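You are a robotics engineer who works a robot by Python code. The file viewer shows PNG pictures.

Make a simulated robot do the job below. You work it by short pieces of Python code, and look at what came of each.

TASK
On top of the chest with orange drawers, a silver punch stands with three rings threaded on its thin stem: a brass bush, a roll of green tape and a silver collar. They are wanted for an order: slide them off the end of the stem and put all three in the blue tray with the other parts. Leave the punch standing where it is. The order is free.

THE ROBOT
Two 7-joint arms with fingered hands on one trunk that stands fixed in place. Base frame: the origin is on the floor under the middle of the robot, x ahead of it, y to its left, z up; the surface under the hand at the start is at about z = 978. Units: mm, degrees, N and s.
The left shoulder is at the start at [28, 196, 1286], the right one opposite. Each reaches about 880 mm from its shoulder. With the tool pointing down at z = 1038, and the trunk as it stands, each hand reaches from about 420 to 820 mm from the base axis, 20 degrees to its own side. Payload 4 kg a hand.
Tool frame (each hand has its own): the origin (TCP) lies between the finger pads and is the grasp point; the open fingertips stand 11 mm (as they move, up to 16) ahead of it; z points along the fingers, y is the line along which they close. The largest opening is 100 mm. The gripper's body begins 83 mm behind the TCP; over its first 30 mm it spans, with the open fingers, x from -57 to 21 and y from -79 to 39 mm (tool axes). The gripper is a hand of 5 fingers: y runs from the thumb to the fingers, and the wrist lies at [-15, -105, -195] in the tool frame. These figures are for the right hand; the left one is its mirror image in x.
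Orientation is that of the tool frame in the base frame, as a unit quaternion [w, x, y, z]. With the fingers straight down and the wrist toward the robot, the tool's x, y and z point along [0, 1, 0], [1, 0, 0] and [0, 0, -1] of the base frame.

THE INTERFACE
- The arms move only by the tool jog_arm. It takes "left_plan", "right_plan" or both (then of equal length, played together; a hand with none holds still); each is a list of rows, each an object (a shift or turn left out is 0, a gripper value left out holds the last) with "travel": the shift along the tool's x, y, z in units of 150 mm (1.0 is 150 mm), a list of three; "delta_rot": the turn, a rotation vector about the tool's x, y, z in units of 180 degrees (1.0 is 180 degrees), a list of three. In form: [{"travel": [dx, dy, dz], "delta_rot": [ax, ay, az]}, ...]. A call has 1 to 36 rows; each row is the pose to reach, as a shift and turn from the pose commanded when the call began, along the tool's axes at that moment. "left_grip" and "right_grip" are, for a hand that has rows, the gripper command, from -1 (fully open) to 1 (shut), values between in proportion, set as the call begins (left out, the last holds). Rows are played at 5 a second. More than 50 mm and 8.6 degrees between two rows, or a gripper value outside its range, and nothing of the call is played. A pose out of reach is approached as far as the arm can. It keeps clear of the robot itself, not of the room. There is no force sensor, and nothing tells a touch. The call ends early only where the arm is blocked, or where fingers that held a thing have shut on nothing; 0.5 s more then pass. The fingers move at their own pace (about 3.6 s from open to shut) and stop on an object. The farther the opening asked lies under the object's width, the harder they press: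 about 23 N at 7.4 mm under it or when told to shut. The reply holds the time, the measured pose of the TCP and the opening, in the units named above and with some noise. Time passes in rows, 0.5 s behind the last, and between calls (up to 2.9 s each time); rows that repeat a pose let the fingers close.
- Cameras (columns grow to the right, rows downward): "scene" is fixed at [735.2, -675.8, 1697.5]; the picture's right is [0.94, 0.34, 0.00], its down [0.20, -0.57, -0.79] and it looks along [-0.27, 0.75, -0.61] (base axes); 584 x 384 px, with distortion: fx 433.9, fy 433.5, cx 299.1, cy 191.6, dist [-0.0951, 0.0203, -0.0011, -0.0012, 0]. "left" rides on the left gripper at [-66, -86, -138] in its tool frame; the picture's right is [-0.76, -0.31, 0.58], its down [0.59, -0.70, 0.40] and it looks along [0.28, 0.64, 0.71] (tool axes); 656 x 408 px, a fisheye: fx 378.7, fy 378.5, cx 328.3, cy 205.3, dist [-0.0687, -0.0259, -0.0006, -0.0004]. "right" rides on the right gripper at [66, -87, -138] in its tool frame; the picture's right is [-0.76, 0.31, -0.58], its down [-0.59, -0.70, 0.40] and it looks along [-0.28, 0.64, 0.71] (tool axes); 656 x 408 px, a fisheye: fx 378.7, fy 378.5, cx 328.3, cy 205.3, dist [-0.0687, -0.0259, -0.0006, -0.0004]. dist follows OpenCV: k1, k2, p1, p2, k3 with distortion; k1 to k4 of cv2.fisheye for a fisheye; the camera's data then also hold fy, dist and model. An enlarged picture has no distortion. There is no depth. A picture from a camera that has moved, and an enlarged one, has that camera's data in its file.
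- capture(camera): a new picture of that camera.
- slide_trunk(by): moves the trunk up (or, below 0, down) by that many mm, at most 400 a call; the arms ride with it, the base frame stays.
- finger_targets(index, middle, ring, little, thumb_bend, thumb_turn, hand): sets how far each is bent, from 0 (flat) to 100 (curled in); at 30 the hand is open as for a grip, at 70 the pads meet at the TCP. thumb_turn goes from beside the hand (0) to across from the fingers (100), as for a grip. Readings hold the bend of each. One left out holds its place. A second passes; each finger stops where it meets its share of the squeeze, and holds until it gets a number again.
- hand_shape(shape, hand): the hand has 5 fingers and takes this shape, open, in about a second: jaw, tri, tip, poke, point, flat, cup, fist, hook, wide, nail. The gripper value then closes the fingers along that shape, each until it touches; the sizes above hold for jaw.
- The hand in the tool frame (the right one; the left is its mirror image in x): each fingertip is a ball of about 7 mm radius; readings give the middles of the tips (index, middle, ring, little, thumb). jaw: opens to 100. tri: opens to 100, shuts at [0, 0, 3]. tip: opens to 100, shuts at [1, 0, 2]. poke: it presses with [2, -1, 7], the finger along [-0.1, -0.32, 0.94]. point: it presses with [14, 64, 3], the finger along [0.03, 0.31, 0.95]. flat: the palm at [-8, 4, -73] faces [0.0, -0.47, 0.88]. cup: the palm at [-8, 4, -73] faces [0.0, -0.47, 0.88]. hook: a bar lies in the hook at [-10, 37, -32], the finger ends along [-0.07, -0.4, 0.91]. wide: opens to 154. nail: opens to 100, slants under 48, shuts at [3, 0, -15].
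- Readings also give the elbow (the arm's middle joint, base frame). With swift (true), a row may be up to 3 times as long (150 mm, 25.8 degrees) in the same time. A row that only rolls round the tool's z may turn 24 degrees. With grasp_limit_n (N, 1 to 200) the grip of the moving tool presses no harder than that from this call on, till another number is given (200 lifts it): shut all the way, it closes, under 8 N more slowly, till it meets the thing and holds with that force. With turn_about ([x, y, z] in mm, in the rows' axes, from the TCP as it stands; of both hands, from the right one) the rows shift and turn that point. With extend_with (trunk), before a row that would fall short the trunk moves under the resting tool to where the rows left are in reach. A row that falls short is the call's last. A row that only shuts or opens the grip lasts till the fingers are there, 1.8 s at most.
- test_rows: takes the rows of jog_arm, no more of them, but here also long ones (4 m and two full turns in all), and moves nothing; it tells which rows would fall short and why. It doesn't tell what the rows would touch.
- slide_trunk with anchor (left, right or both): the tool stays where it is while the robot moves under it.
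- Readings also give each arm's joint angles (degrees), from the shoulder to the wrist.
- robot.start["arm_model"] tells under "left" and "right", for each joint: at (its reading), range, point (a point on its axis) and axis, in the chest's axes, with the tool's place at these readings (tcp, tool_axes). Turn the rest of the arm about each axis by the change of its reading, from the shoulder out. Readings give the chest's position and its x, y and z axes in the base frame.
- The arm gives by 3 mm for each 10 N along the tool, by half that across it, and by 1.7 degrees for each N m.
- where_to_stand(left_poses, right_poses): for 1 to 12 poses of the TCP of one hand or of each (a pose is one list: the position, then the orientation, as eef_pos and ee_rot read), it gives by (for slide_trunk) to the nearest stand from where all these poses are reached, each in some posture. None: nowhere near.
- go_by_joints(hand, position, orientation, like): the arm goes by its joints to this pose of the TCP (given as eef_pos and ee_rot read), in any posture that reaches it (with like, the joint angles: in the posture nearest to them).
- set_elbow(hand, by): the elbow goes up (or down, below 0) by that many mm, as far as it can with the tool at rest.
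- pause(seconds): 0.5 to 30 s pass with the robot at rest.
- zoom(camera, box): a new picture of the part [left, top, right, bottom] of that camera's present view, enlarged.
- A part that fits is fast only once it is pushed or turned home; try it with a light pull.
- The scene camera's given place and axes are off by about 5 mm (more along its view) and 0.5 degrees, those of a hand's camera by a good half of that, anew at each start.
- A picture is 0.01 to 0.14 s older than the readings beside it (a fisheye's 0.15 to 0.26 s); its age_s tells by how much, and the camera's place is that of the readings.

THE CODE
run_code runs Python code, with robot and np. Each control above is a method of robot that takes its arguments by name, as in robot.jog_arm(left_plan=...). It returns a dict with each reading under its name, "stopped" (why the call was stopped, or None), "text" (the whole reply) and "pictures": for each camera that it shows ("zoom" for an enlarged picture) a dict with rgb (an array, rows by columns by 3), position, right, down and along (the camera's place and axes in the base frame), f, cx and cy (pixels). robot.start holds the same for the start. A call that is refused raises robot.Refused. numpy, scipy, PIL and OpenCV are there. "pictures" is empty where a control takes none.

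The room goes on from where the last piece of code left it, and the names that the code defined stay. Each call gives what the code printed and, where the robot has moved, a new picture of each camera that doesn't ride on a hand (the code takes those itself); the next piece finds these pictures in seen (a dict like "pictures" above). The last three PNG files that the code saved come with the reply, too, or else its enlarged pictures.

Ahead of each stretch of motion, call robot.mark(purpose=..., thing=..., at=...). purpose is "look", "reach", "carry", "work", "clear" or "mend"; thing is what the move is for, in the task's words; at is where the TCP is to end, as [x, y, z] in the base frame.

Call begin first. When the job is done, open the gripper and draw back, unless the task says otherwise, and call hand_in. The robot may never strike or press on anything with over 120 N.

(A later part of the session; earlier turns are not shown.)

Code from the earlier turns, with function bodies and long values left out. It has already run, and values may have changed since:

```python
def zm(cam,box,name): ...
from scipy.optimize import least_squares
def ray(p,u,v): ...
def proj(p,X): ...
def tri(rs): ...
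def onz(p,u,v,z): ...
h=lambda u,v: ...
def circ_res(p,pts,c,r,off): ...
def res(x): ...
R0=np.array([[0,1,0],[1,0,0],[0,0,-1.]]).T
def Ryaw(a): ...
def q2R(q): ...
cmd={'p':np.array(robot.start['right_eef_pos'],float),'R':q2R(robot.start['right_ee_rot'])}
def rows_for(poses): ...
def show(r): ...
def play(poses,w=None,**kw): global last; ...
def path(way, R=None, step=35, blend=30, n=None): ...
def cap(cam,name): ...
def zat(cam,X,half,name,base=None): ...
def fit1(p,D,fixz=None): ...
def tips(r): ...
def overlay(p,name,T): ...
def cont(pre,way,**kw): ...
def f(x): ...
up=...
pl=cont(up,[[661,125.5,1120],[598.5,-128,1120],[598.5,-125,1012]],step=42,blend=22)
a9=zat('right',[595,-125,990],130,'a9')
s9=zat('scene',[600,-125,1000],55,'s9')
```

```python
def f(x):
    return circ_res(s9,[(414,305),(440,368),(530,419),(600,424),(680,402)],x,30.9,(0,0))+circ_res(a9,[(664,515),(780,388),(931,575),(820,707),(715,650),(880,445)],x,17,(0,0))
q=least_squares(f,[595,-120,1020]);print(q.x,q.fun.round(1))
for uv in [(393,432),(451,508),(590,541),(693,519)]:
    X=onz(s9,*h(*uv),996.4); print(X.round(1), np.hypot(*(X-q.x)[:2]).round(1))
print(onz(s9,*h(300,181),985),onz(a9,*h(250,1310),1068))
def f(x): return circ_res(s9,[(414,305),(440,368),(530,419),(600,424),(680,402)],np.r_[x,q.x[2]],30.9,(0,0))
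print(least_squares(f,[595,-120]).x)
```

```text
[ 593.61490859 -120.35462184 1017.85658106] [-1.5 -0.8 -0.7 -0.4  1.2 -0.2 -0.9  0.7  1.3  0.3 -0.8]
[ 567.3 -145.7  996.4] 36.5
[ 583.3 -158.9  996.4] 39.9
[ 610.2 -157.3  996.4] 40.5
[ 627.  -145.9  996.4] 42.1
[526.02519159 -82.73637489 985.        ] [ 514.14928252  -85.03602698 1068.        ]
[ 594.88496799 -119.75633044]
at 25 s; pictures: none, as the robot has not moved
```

```python
r=play([([599,-125,z],R0) for z in (1005,1000,997.5)])
robot.mark(purpose='clear',thing='roll of green tape',at=[599,-125,1100])
r=play([(cmd['p'],R0)],w=71)
s10=zat('scene',[600,-125,1000],55,'s10')
s11=zat('scene',[660,128,1025],34,'s11')
b11=zat('left',[652,128,1030],40,'b11')
```

```text
t 25.8 stopped None
  right_eef_pos [600.1, -123.2, 999.0]
  right_ee_rot [0.0, 0.707, 0.707, -0.001]
  right_gripper_width 51.1
  right_bend [50.0, 51.0, 100.0, 100.0, 49.0, 100.0]
  right_fingertips [[9.2, 32.3, 3.4], [-9.5, 31.1, 3.9], [-23.3, -20.5, -55.5], [-31.7, -16.8, -63.3], [0.3, -37.2, 2.9]]
  right_joint angles [78.3, 39.6, -87.5, 97.9, -134.4, 68.0, -113.4]
t 27.5 stopped None
  right_eef_pos [599.6, -123.3, 996.3]
  right_ee_rot [0.0, 0.707, 0.707, -0.001]
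  right_gripper_width 71.2
  right_bend [41.0, 42.0, 94.0, 96.0, 41.0, 99.0]
  right_fingertips [[9.4, 42.6, 3.3], [-9.1, 41.6, 4.4], [-23.5, -17.7, -41.4], [-33.1, -15.5, -49.5], [-0.4, -42.8, 2.6]]
  right_joint angles [78.2, 39.6, -87.5, 97.9, -134.5, 67.9, -113.4]
s10 {'position': array([ 735.2, -675.8, 1697.5]), 'right': array([0.9418, 0.3362, 0.    ]), 'down': array([ 0.2046, -0.573 , -0.7936]), 'along': array([-0.2668,  0.7474, -0.6085]), 'f': 2258.1, 'cx': 144.0, 'cy': -352.3, 'age_s': 0.037} (385, 584, 3)
s11 {'position': array([ 735.2, -675.8, 1697.5]), 'right': array([0.9418, 0.3362, 0.    ]), 'down': array([ 0.2046, -0.573 , -0.7936]), 'along': array([-0.2668,  0.7474, -0.6085]), 'f': 3668.9, 'cx': -414.0, 'cy': -11.9, 'age_s': 0.037} (385, 584, 3)
b11 {'position': array([ 409. ,  239.1, 1465. ]), 'right': array([-0.3075, -0.7562, -0.5775]), 'down': array([-0.702 ,  0.59  , -0.3988]), 'along': array([ 0.6423,  0.2829, -0.7124]), 'f': 1952.6, 'cx': -876.9, 'cy': 635.8, 'age_s': 0.225} (656, 656, 3)
at 28 s; pictures: scene, s10.png, s11.png, b11.png
```

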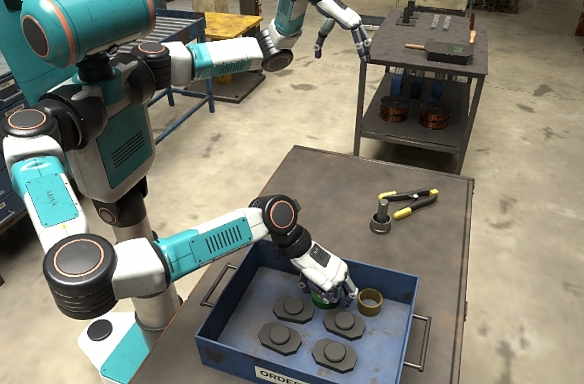

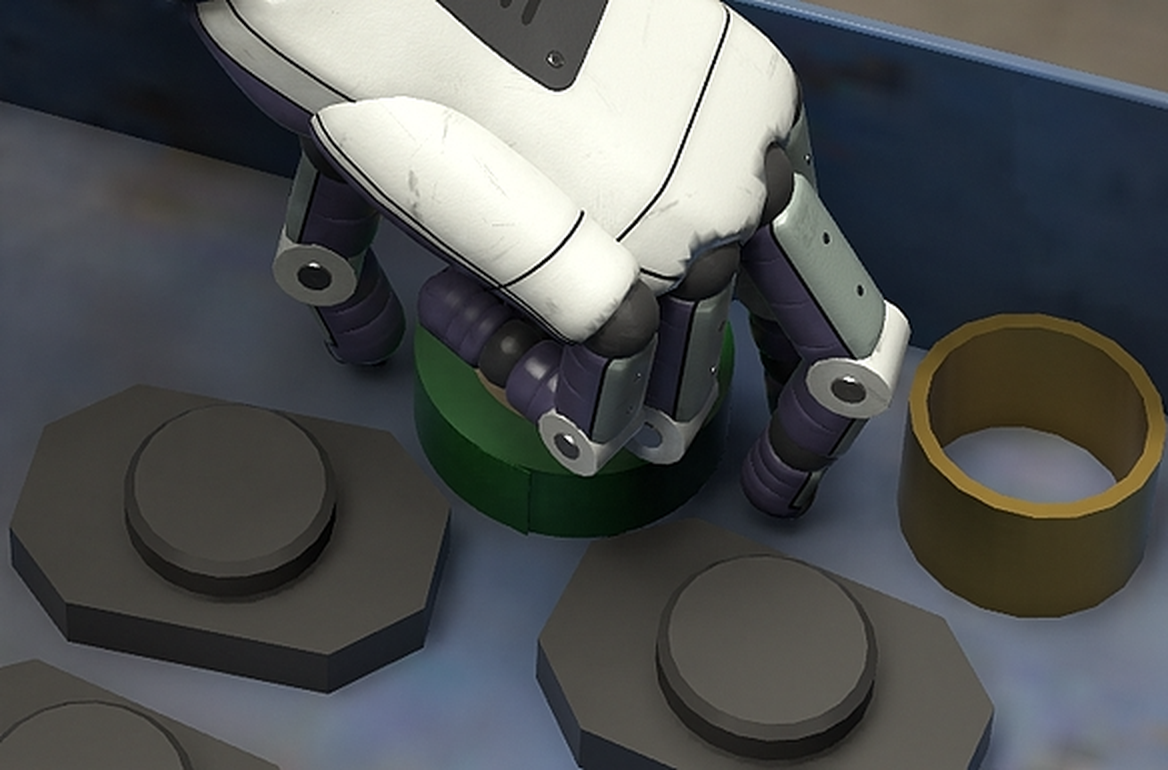

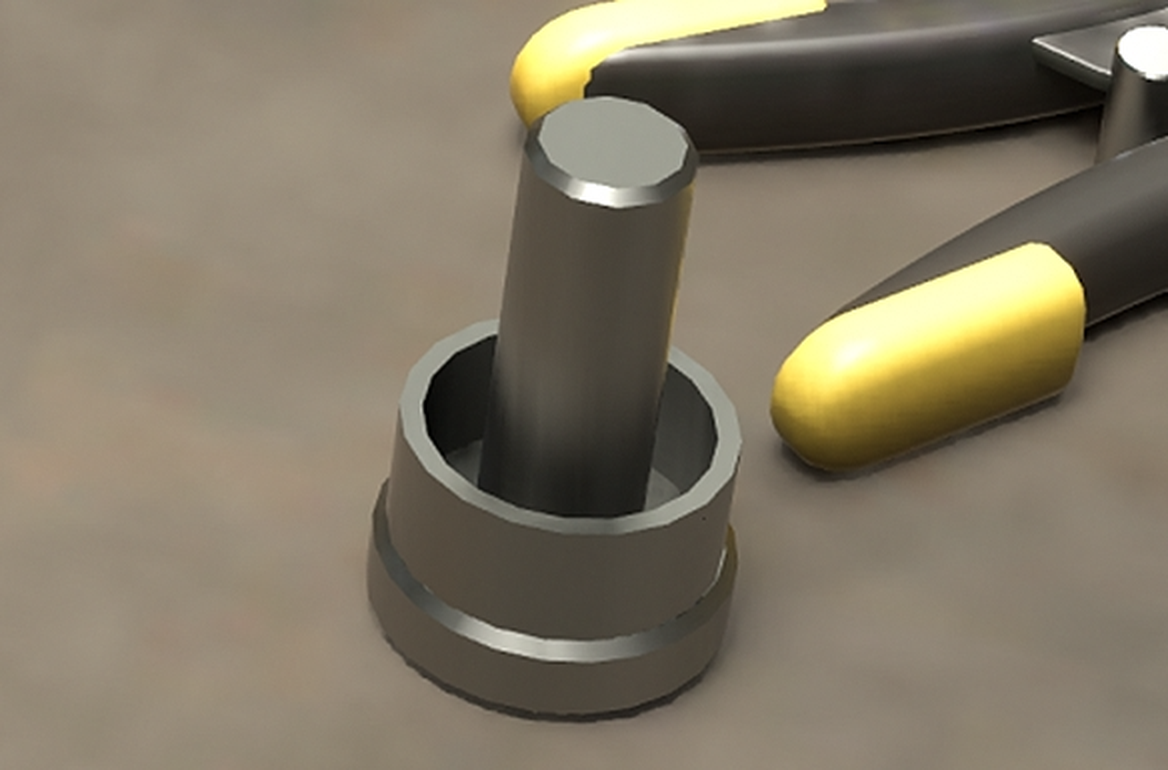

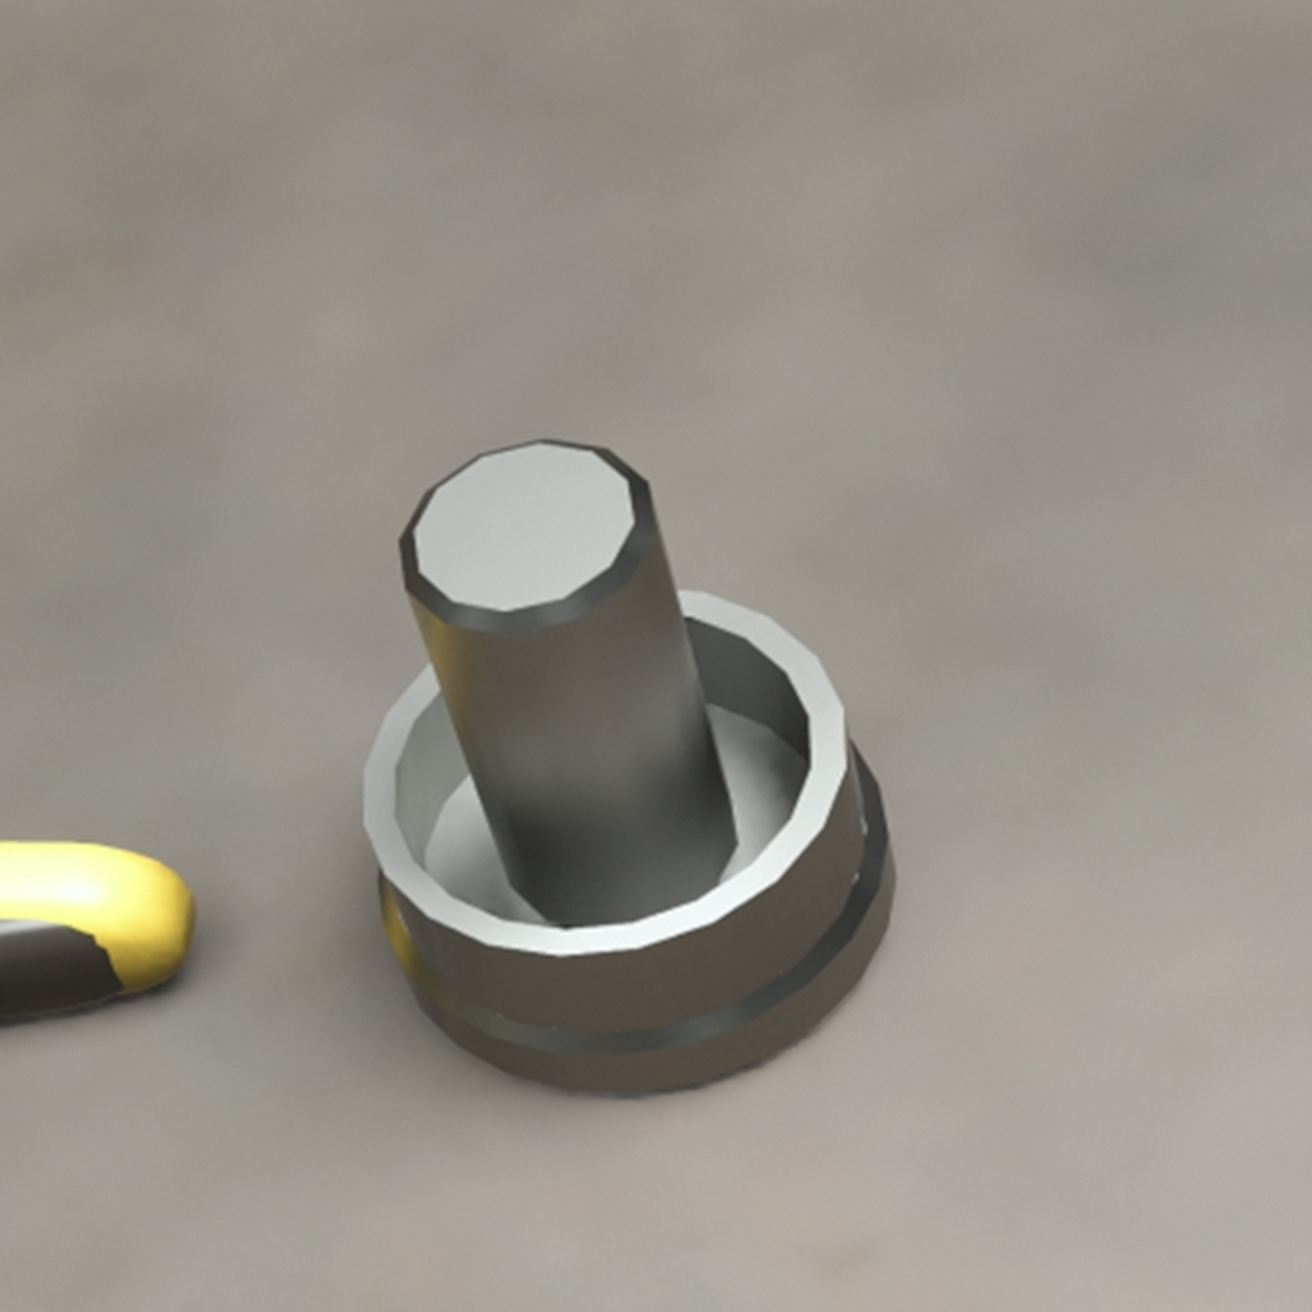

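```python
robot.mark(purpose='reach',thing='silver collar',at=[661,125.3,1010])
pl=path([[599,-125,1112],[661,125.3,1112],[661,125.3,1078]],R0,step=42,blend=20)
pl+=[(np.array([661,125.3,z]),R0) for z in (1065,1052,1040,1029,1020,1014,1010)]
print(np.array([p for p,_ in pl]).round())
r=play(pl)
a12=zat('right',[655,128,1025],120,'a12')
s12=zat('scene',[655,126,1030],45,'s12')
```

```text
[[ 599. -125. 1011.]
 [ 599. -125. 1033.]
 [ 599. -125. 1062.]
 [ 599. -125. 1096.]
 [ 606.  -97. 1112.]
 [ 616.  -58. 1112.]
 [ 625.  -19. 1112.]
 [ 635.   20. 1112.]
 [ 644.   56. 1112.]
 [ 652.   89. 1112.]
 [ 659.  117. 1110.]
 [ 661.  125. 1092.]
 [ 661.  125. 1078.]
 [ 661.  125. 1065.]
 [ 661.  125. 1052.]
 [ 661.  125. 1040.]
 [ 661.  125. 1029.]
 [ 661.  125. 1020.]
 [ 661.  125. 1014.]
 [ 661.  125. 1010.]]
t 31.9 stopped None
  right_eef_pos [662.4, 127.6, 1011.3]
  right_ee_rot [0.0, 0.707, 0.707, -0.001]
  right_gripper_width 71.0
  right_bend [41.0, 42.0, 93.0, 96.0, 41.0, 99.0]
  right_fingertips [[9.4, 42.6, 3.3], [-9.1, 41.6, 4.4], [-24.0, -15.8, -40.8], [-33.0, -16.1, -49.5], [-0.4, -42.8, 2.6]]
  right_joint angles [83.0, -4.3, -90.5, 53.5, -130.4, 67.4, -113.5]
a12 {'position': array([ 575.4,  193.6, 1149.6]), 'right': array([ 0.3077, -0.7575,  0.5757]), 'down': array([-0.7035, -0.5885, -0.3984]), 'along': array([ 0.6406, -0.2825, -0.714 ]), 'f': 868.3, 'cx': 310.6, 'cy': 112.3, 'age_s': 0.17} (656, 656, 3)
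s12 {'position': array([ 735.2, -675.8, 1697.5]), 'right': array([0.9418, 0.3362, 0.    ]), 'down': array([ 0.2046, -0.573 , -0.7936]), 'along': array([-0.2668,  0.7474, -0.6085]), 'f': 2775.4, 'cx': -230.0, 'cy': 50.5, 'age_s': 0.021} (385, 584, 3)
at 32 s; pictures: scene, a12.png, s12.png
```

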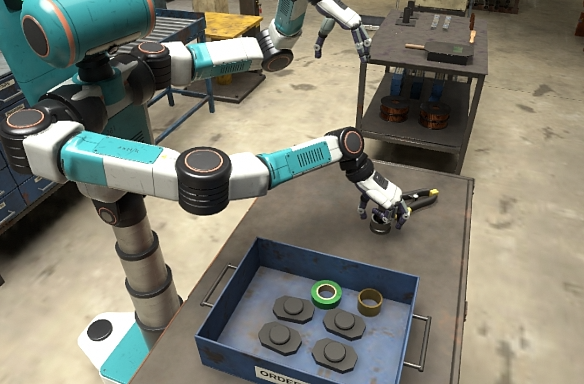

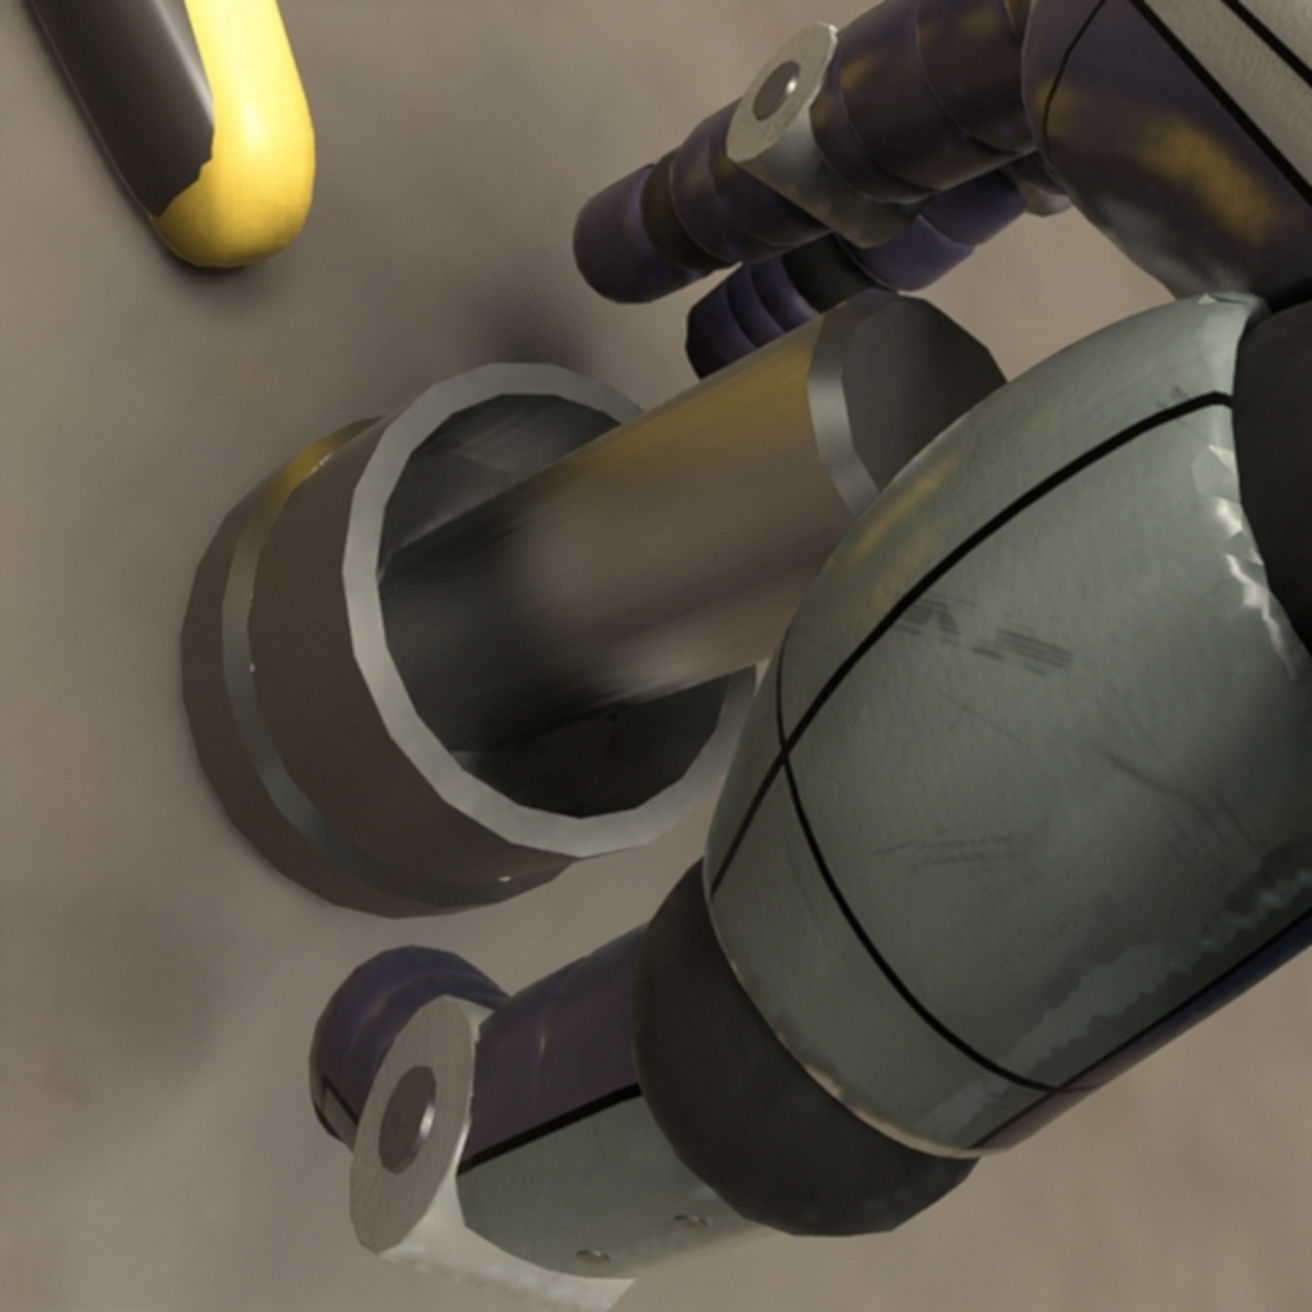

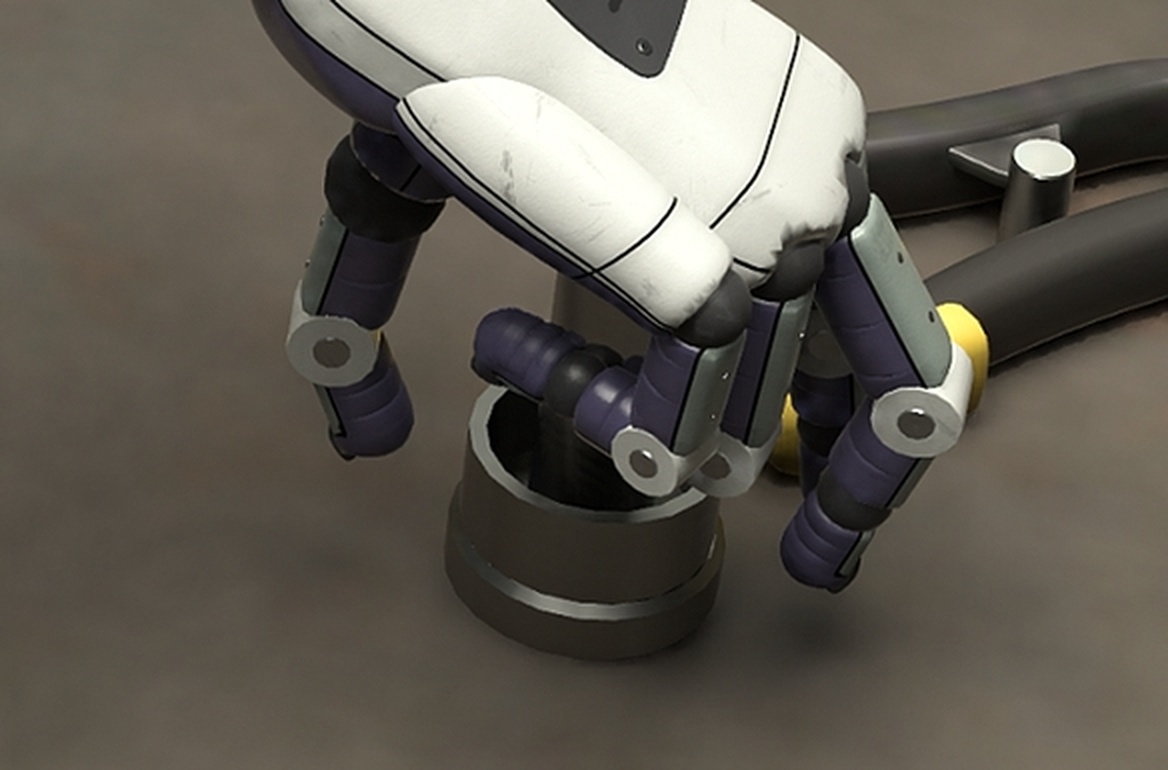

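```python
r=play([(cmd['p'],R0)],w=0,grasp_limit_n=10)
a13=zat('right',[655,128,1025],120,'a13')
s13=zat('scene',[655,126,1030],45,'s13')
```

```text
t 34.2 stopped None
  right_eef_pos [662.6, 127.3, 1011.4]
  right_ee_rot [0.0, 0.707, 0.707, -0.001]
  right_gripper_width 37.1
  right_bend [56.0, 58.0, 97.0, 100.0, 55.0, 100.0]
  right_fingertips [[8.5, 25.3, 4.0], [-8.1, 21.8, 3.8], [-24.4, -17.5, -46.1], [-31.3, -16.5, -57.2], [0.3, -32.2, 2.7]]
  right_joint angles [83.0, -4.3, -90.5, 53.5, -130.5, 67.4, -113.5]
a13 {'position': array([ 575.5,  193.3, 1149.8]), 'right': array([ 0.3069, -0.7578,  0.5757]), 'down': array([-0.7034, -0.588 , -0.3991]), 'along': array([ 0.6411, -0.2825, -0.7136]), 'f': 868.8, 'cx': 313.5, 'cy': 112.6, 'age_s': 0.179} (656, 656, 3)
s13 {'position': array([ 735.2, -675.8, 1697.5]), 'right': array([0.9418, 0.3362, 0.    ]), 'down': array([ 0.2046, -0.573 , -0.7936]), 'along': array([-0.2668,  0.7474, -0.6085]), 'f': 2775.4, 'cx': -230.0, 'cy': 50.5, 'age_s': 0.03} (385, 584, 3)
at 34 s; pictures: scene, a13.png, s13.png
```

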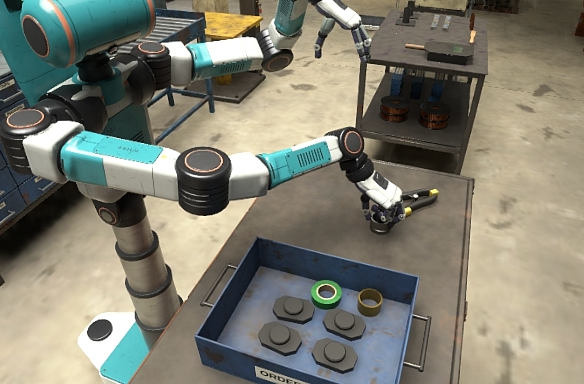

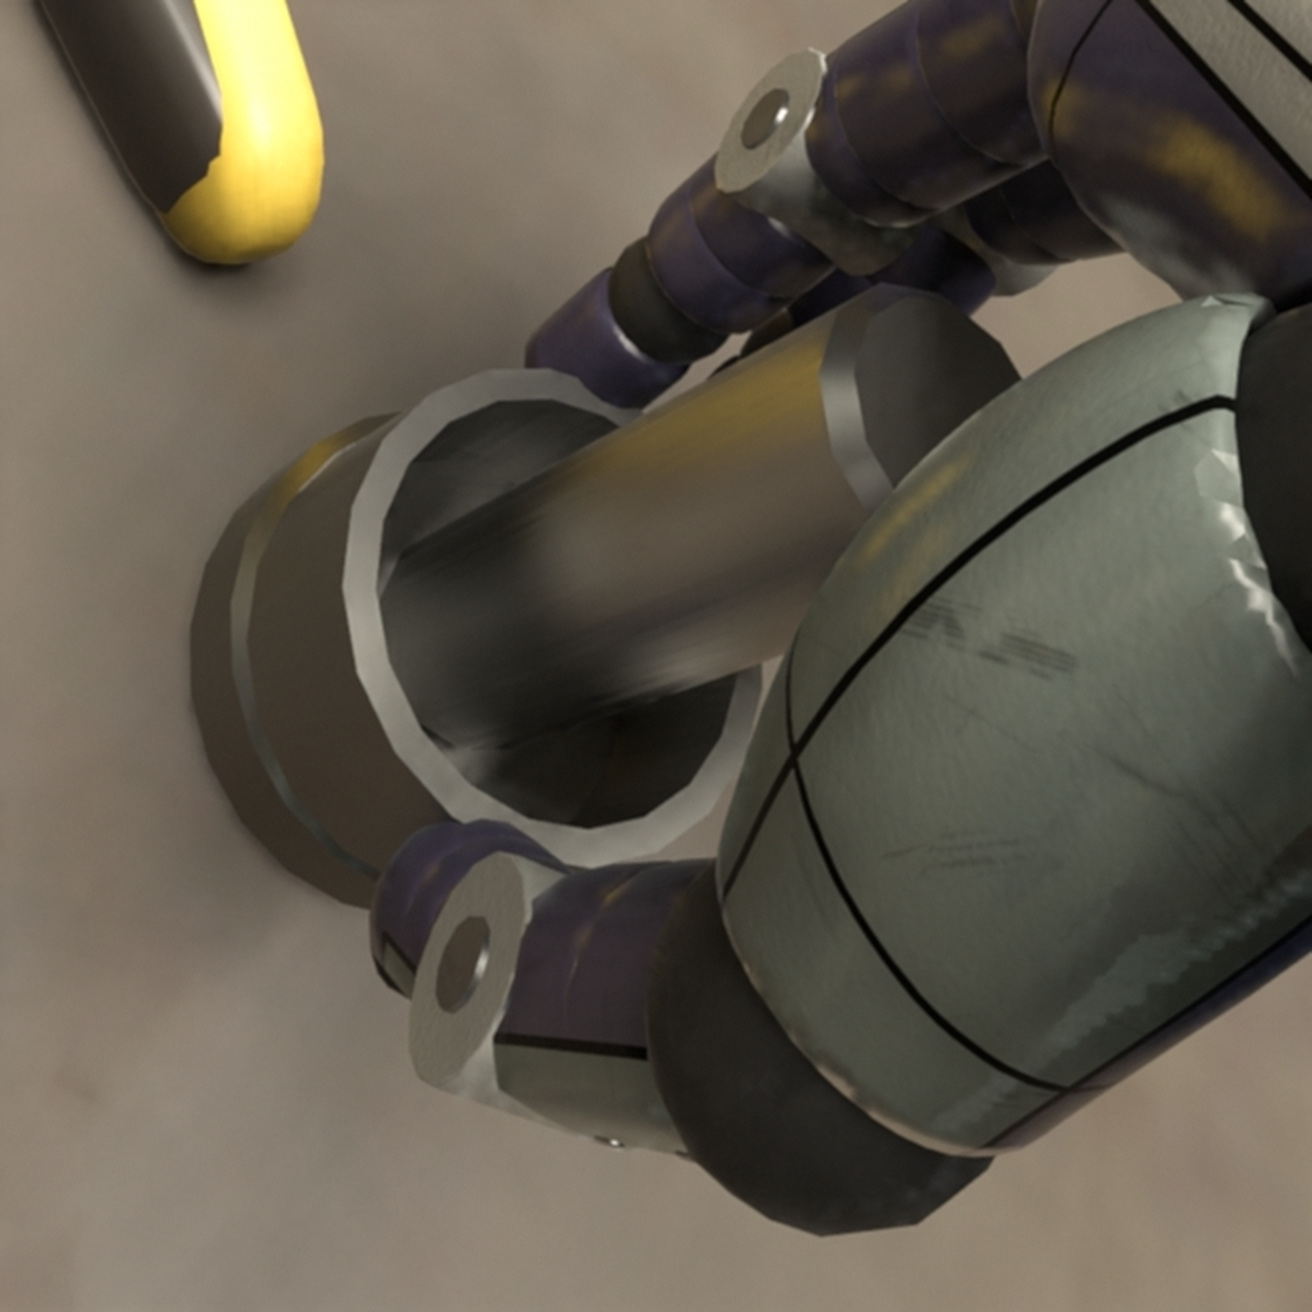

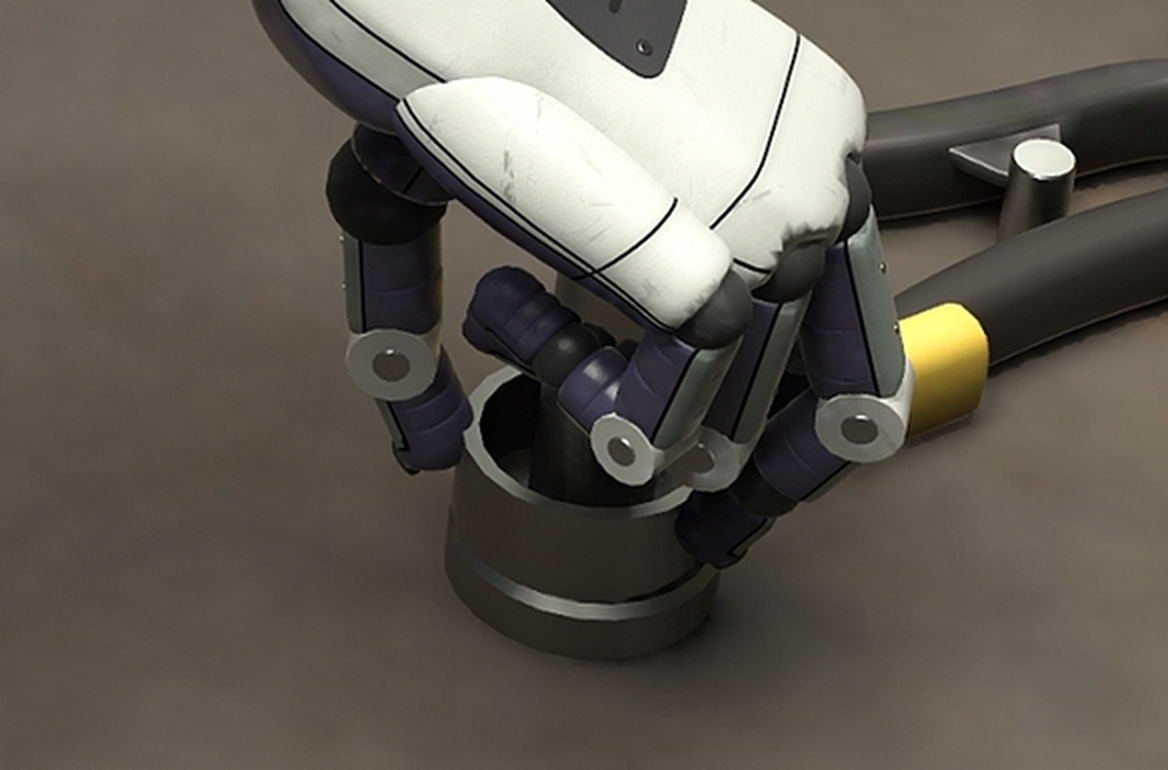

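```python
robot.mark(purpose='carry',thing='silver collar',at=[510,-122,999.5])
up=[(np.array([x,125.2,z]),R0) for x,z in [(661,1013),(661.5,1020),(662,1030),(662,1042),(662,1056),(662,1071),(662,1086),(662,1101)]]
pl=cont(up,[[662,125.2,1121],[512,-124,1121],[510,-122,1012]],step=42,blend=22)
pl+=[(np.array([510,-122,z]),R0) for z in (1005,1001.5,999.5)]
print(np.array([p for p,_ in pl]).round())
print(robot.test_rows(right_plan=rows_for(pl))['text'])
r=play(pl)
a14=zat('right',[505,-120,990],130,'a14')
s14=zat('scene',[510,-125,1010],60,'s14')
```

```text
[[ 661.  125. 1013.]
 [ 662.  125. 1020.]
 [ 662.  125. 1030.]
 [ 662.  125. 1042.]
 [ 662.  125. 1056.]
 [ 662.  125. 1071.]
 [ 662.  125. 1086.]
 [ 662.  125. 1101.]
 [ 662.  125. 1114.]
 [ 652.  109. 1121.]
 [ 639.   87. 1121.]
 [ 623.   60. 1121.]
 [ 604.   29. 1121.]
 [ 585.   -3. 1121.]
 [ 565.  -36. 1121.]
 [ 545.  -70. 1121.]
 [ 525. -102. 1121.]
 [ 512. -123. 1103.]
 [ 511. -123. 1072.]
 [ 511. -123. 1045.]
 [ 510. -122. 1025.]
 [ 510. -122. 1012.]
 [ 510. -122. 1005.]
 [ 510. -122. 1002.]
 [ 510. -122. 1000.]]
every row is in reach
right fingertips at the last pose, as now bent (base frame): [[536.0, -111.0, 996.0], [533.0, -128.0, 996.0], [493.0, -144.0, 1046.0], [494.0, -151.0, 1056.0], [479.0, -120.0, 997.0]]
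t 39.7 stopped None
  right_eef_pos [510.0, -119.8, 999.6]
  right_ee_rot [0.0, 0.707, 0.707, 0.001]
  right_gripper_width 36.5
  right_bend [56.0, 58.0, 100.0, 100.0, 55.0, 100.0]
  right_fingertips [[8.5, 25.3, 4.0], [-9.3, 22.1, 4.3], [-23.4, -19.8, -55.0], [-32.0, -17.0, -62.9], [0.2, -32.5, 3.1]]
  right_joint angles [77.7, 46.9, -89.4, 118.1, -138.9, 75.9, -102.4]
a14 {'position': array([ 423.9,  -54.2, 1139.1]), 'right': array([ 0.3059, -0.7573,  0.577 ]), 'down': array([-0.7038, -0.588 , -0.3986]), 'along': array([ 0.6411, -0.2842, -0.7128]), 'f': 778.1, 'cx': 397.5, 'cy': 115.8, 'age_s': 0.168} (656, 656, 3)
s14 {'position': array([ 735.2, -675.8, 1697.5]), 'right': array([0.9418, 0.3362, 0.    ]), 'down': array([ 0.2046, -0.573 , -0.7936]), 'along': array([-0.2668,  0.7474, -0.6085]), 'f': 2075.7, 'cx': 355.2, 'cy': -237.1, 'age_s': 0.019} (385, 584, 3)
at 40 s; pictures: scene, a14.png, s14.png
```

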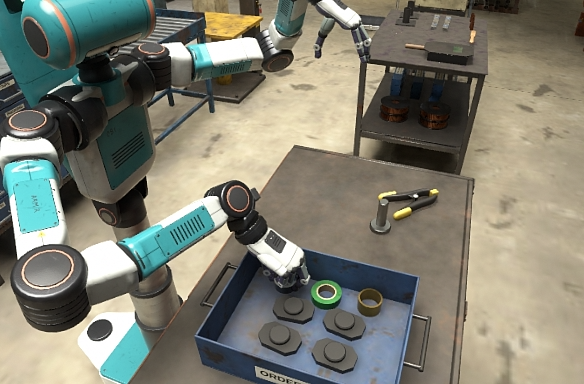

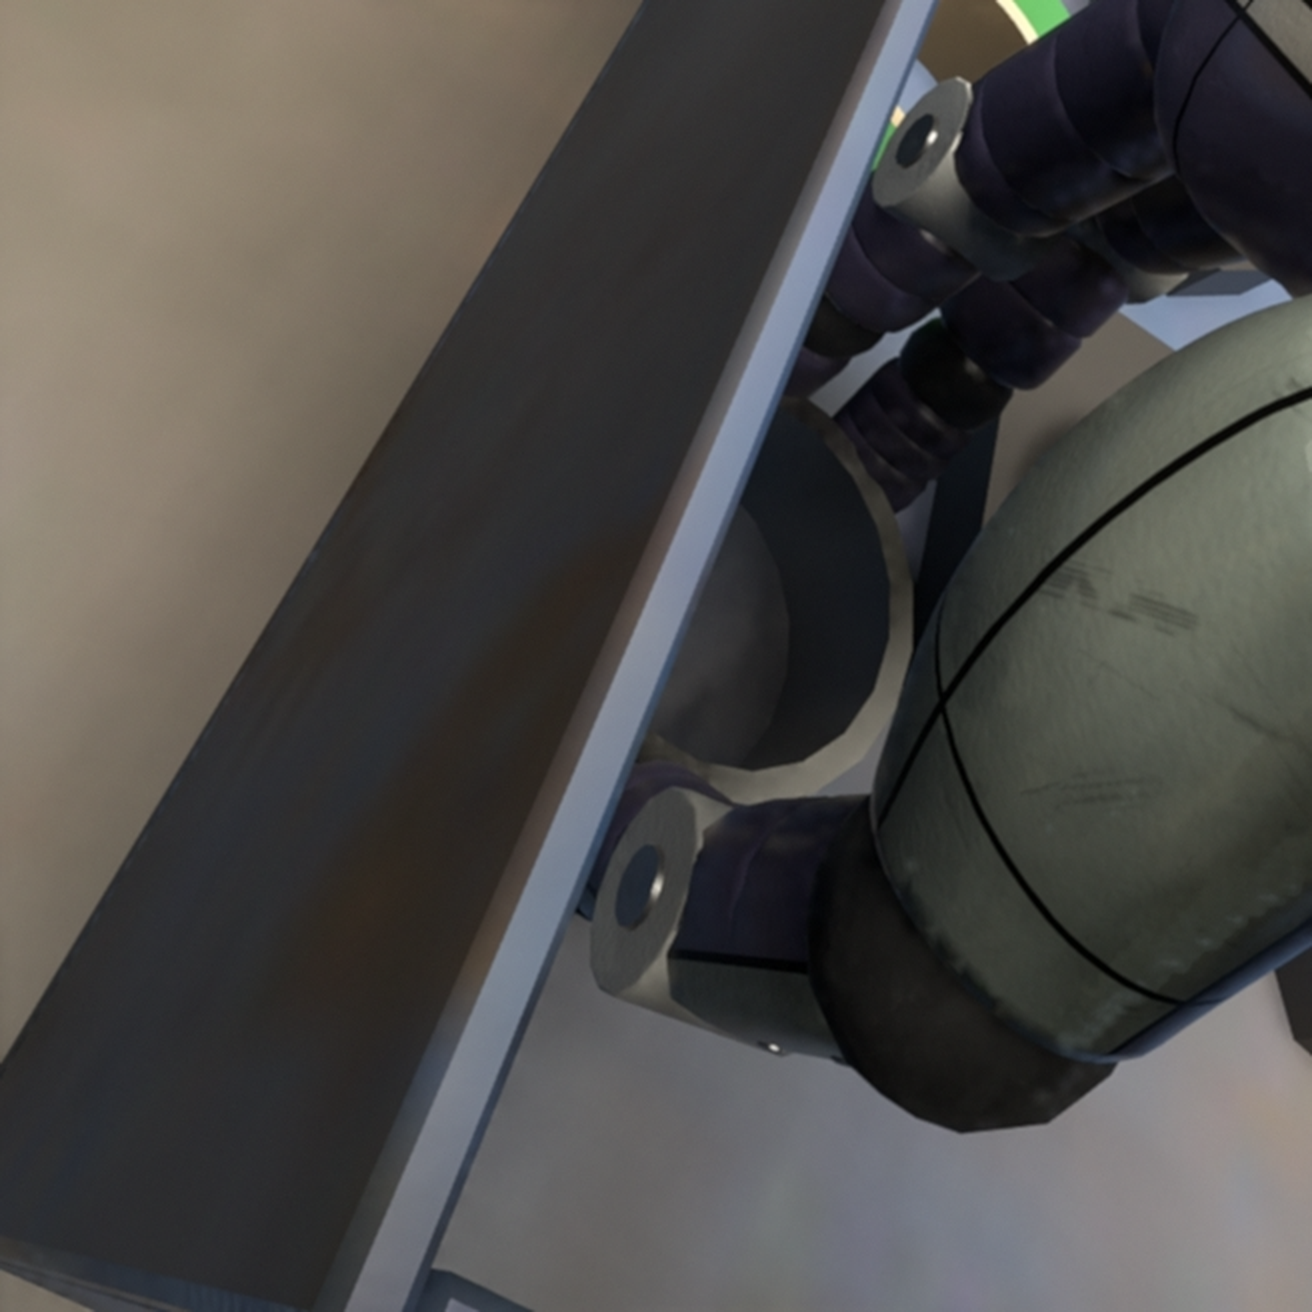

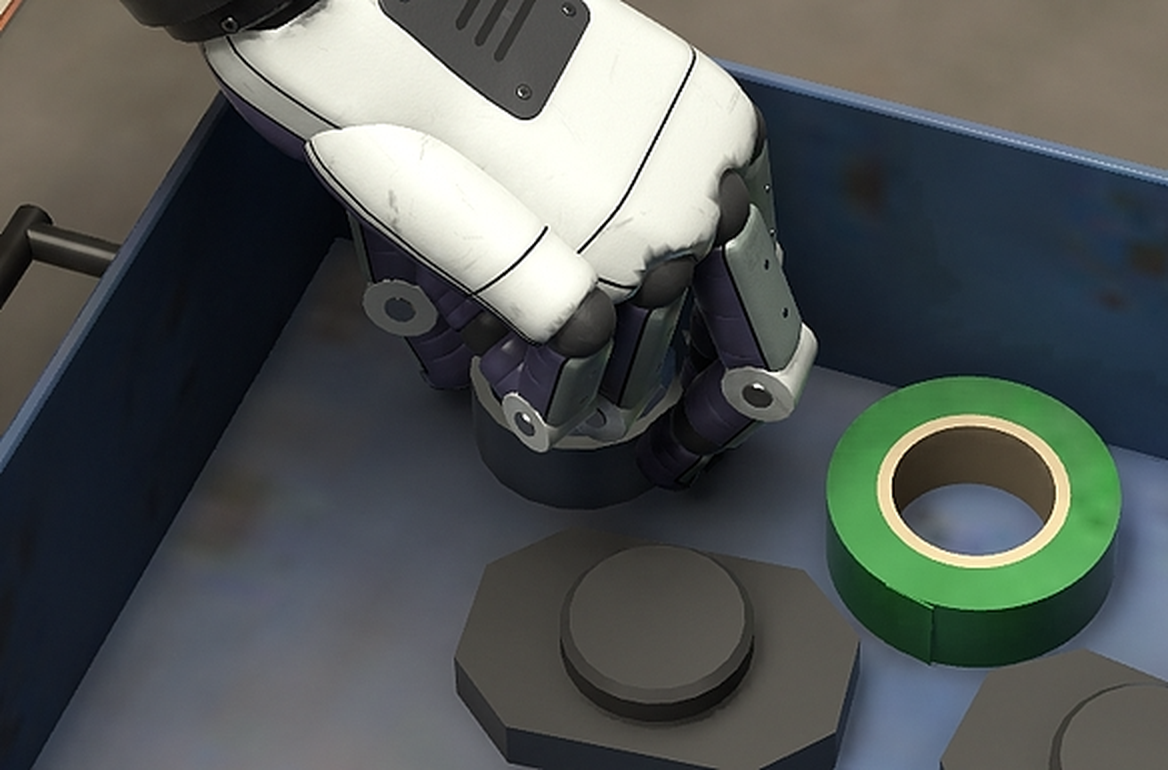

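```python
robot.mark(purpose='clear',thing='silver collar',at=[490,-123,1230])
r=play([(cmd['p'],R0)],w=64)
assert r['right_gripper_width']>55
r=play(path([[510,-122,1120],[490,-123,1230]],R0,step=42,blend=30))
f1=zm('scene',[185,215,440,383],'f1')
f2=zm('scene',[348,192,416,237],'f2')
```

```text
t 41.4 stopped None
  right_eef_pos [511.0, -119.4, 1000.3]
  right_ee_rot [0.0, 0.707, 0.707, -0.001]
  right_gripper_width 65.8
  right_bend [44.0, 45.0, 94.0, 97.0, 44.0, 99.0]
  right_fingertips [[9.2, 38.4, 3.8], [-9.0, 38.5, 4.7], [-22.5, -17.3, -42.2], [-33.0, -14.6, -50.7], [0.2, -40.7, 3.0]]
  right_joint angles [77.6, 46.8, -89.4, 118.1, -138.9, 75.9, -102.4]
t 43.6 stopped None
  right_eef_pos [490.9, -120.4, 1229.9]
  right_ee_rot [0.0, 0.707, 0.707, -0.001]
  right_gripper_width 65.7
  right_bend [44.0, 44.0, 94.0, 96.0, 44.0, 99.0]
  right_fingertips [[9.2, 38.4, 3.8], [-9.0, 38.5, 4.7], [-22.7, -17.1, -41.1], [-33.2, -14.4, -49.2], [0.2, -40.7, 3.0]]
  right_joint angles [99.6, 45.8, -73.9, 118.9, -109.9, 94.8, -110.5]
f1 {'position': array([ 735.2, -675.8, 1697.5]), 'right': array([0.9418, 0.3362, 0.    ]), 'down': array([ 0.2046, -0.573 , -0.7936]), 'along': array([-0.2668,  0.7474, -0.6085]), 'f': 958.8, 'cx': 260.4, 'cy': -51.9, 'age_s': 0.018} (385, 584, 3)
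f2 {'position': array([ 735.2, -675.8, 1697.5]), 'right': array([0.9418, 0.3362, 0.    ]), 'down': array([ 0.2046, -0.573 , -0.7936]), 'along': array([-0.2668,  0.7474, -0.6085]), 'f': 3668.9, 'cx': -414.0, 'cy': -3.4, 'age_s': 0.018} (385, 584, 3)
at 44 s; pictures: scene, f1.png, f2.png
```

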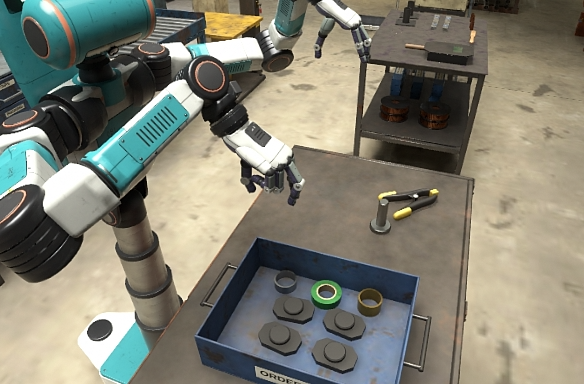

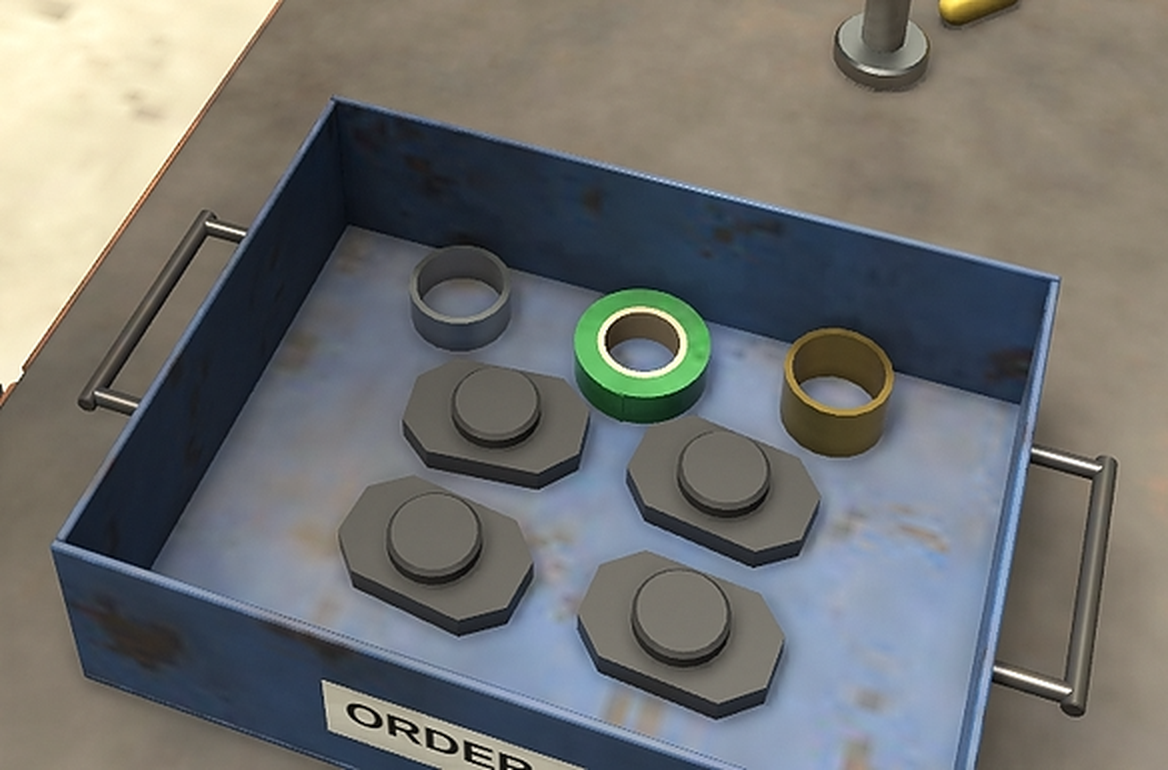

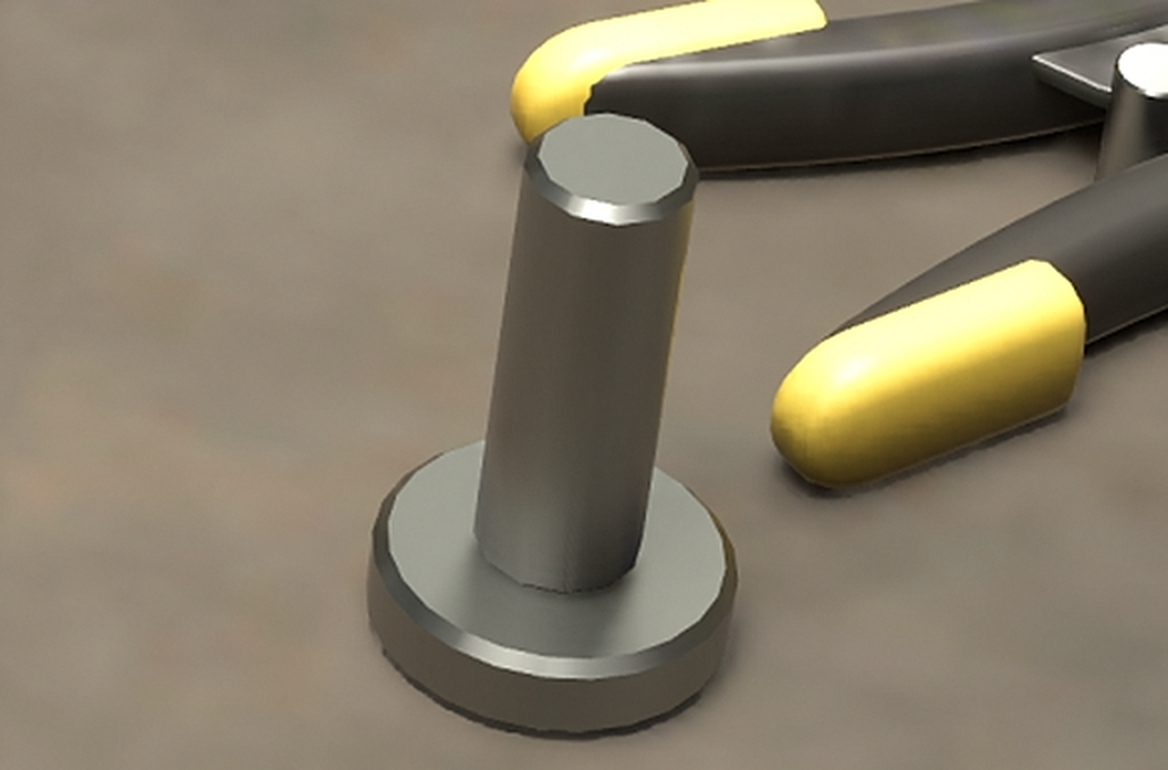

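Request:
hand_in()

```text
Handed in.
```

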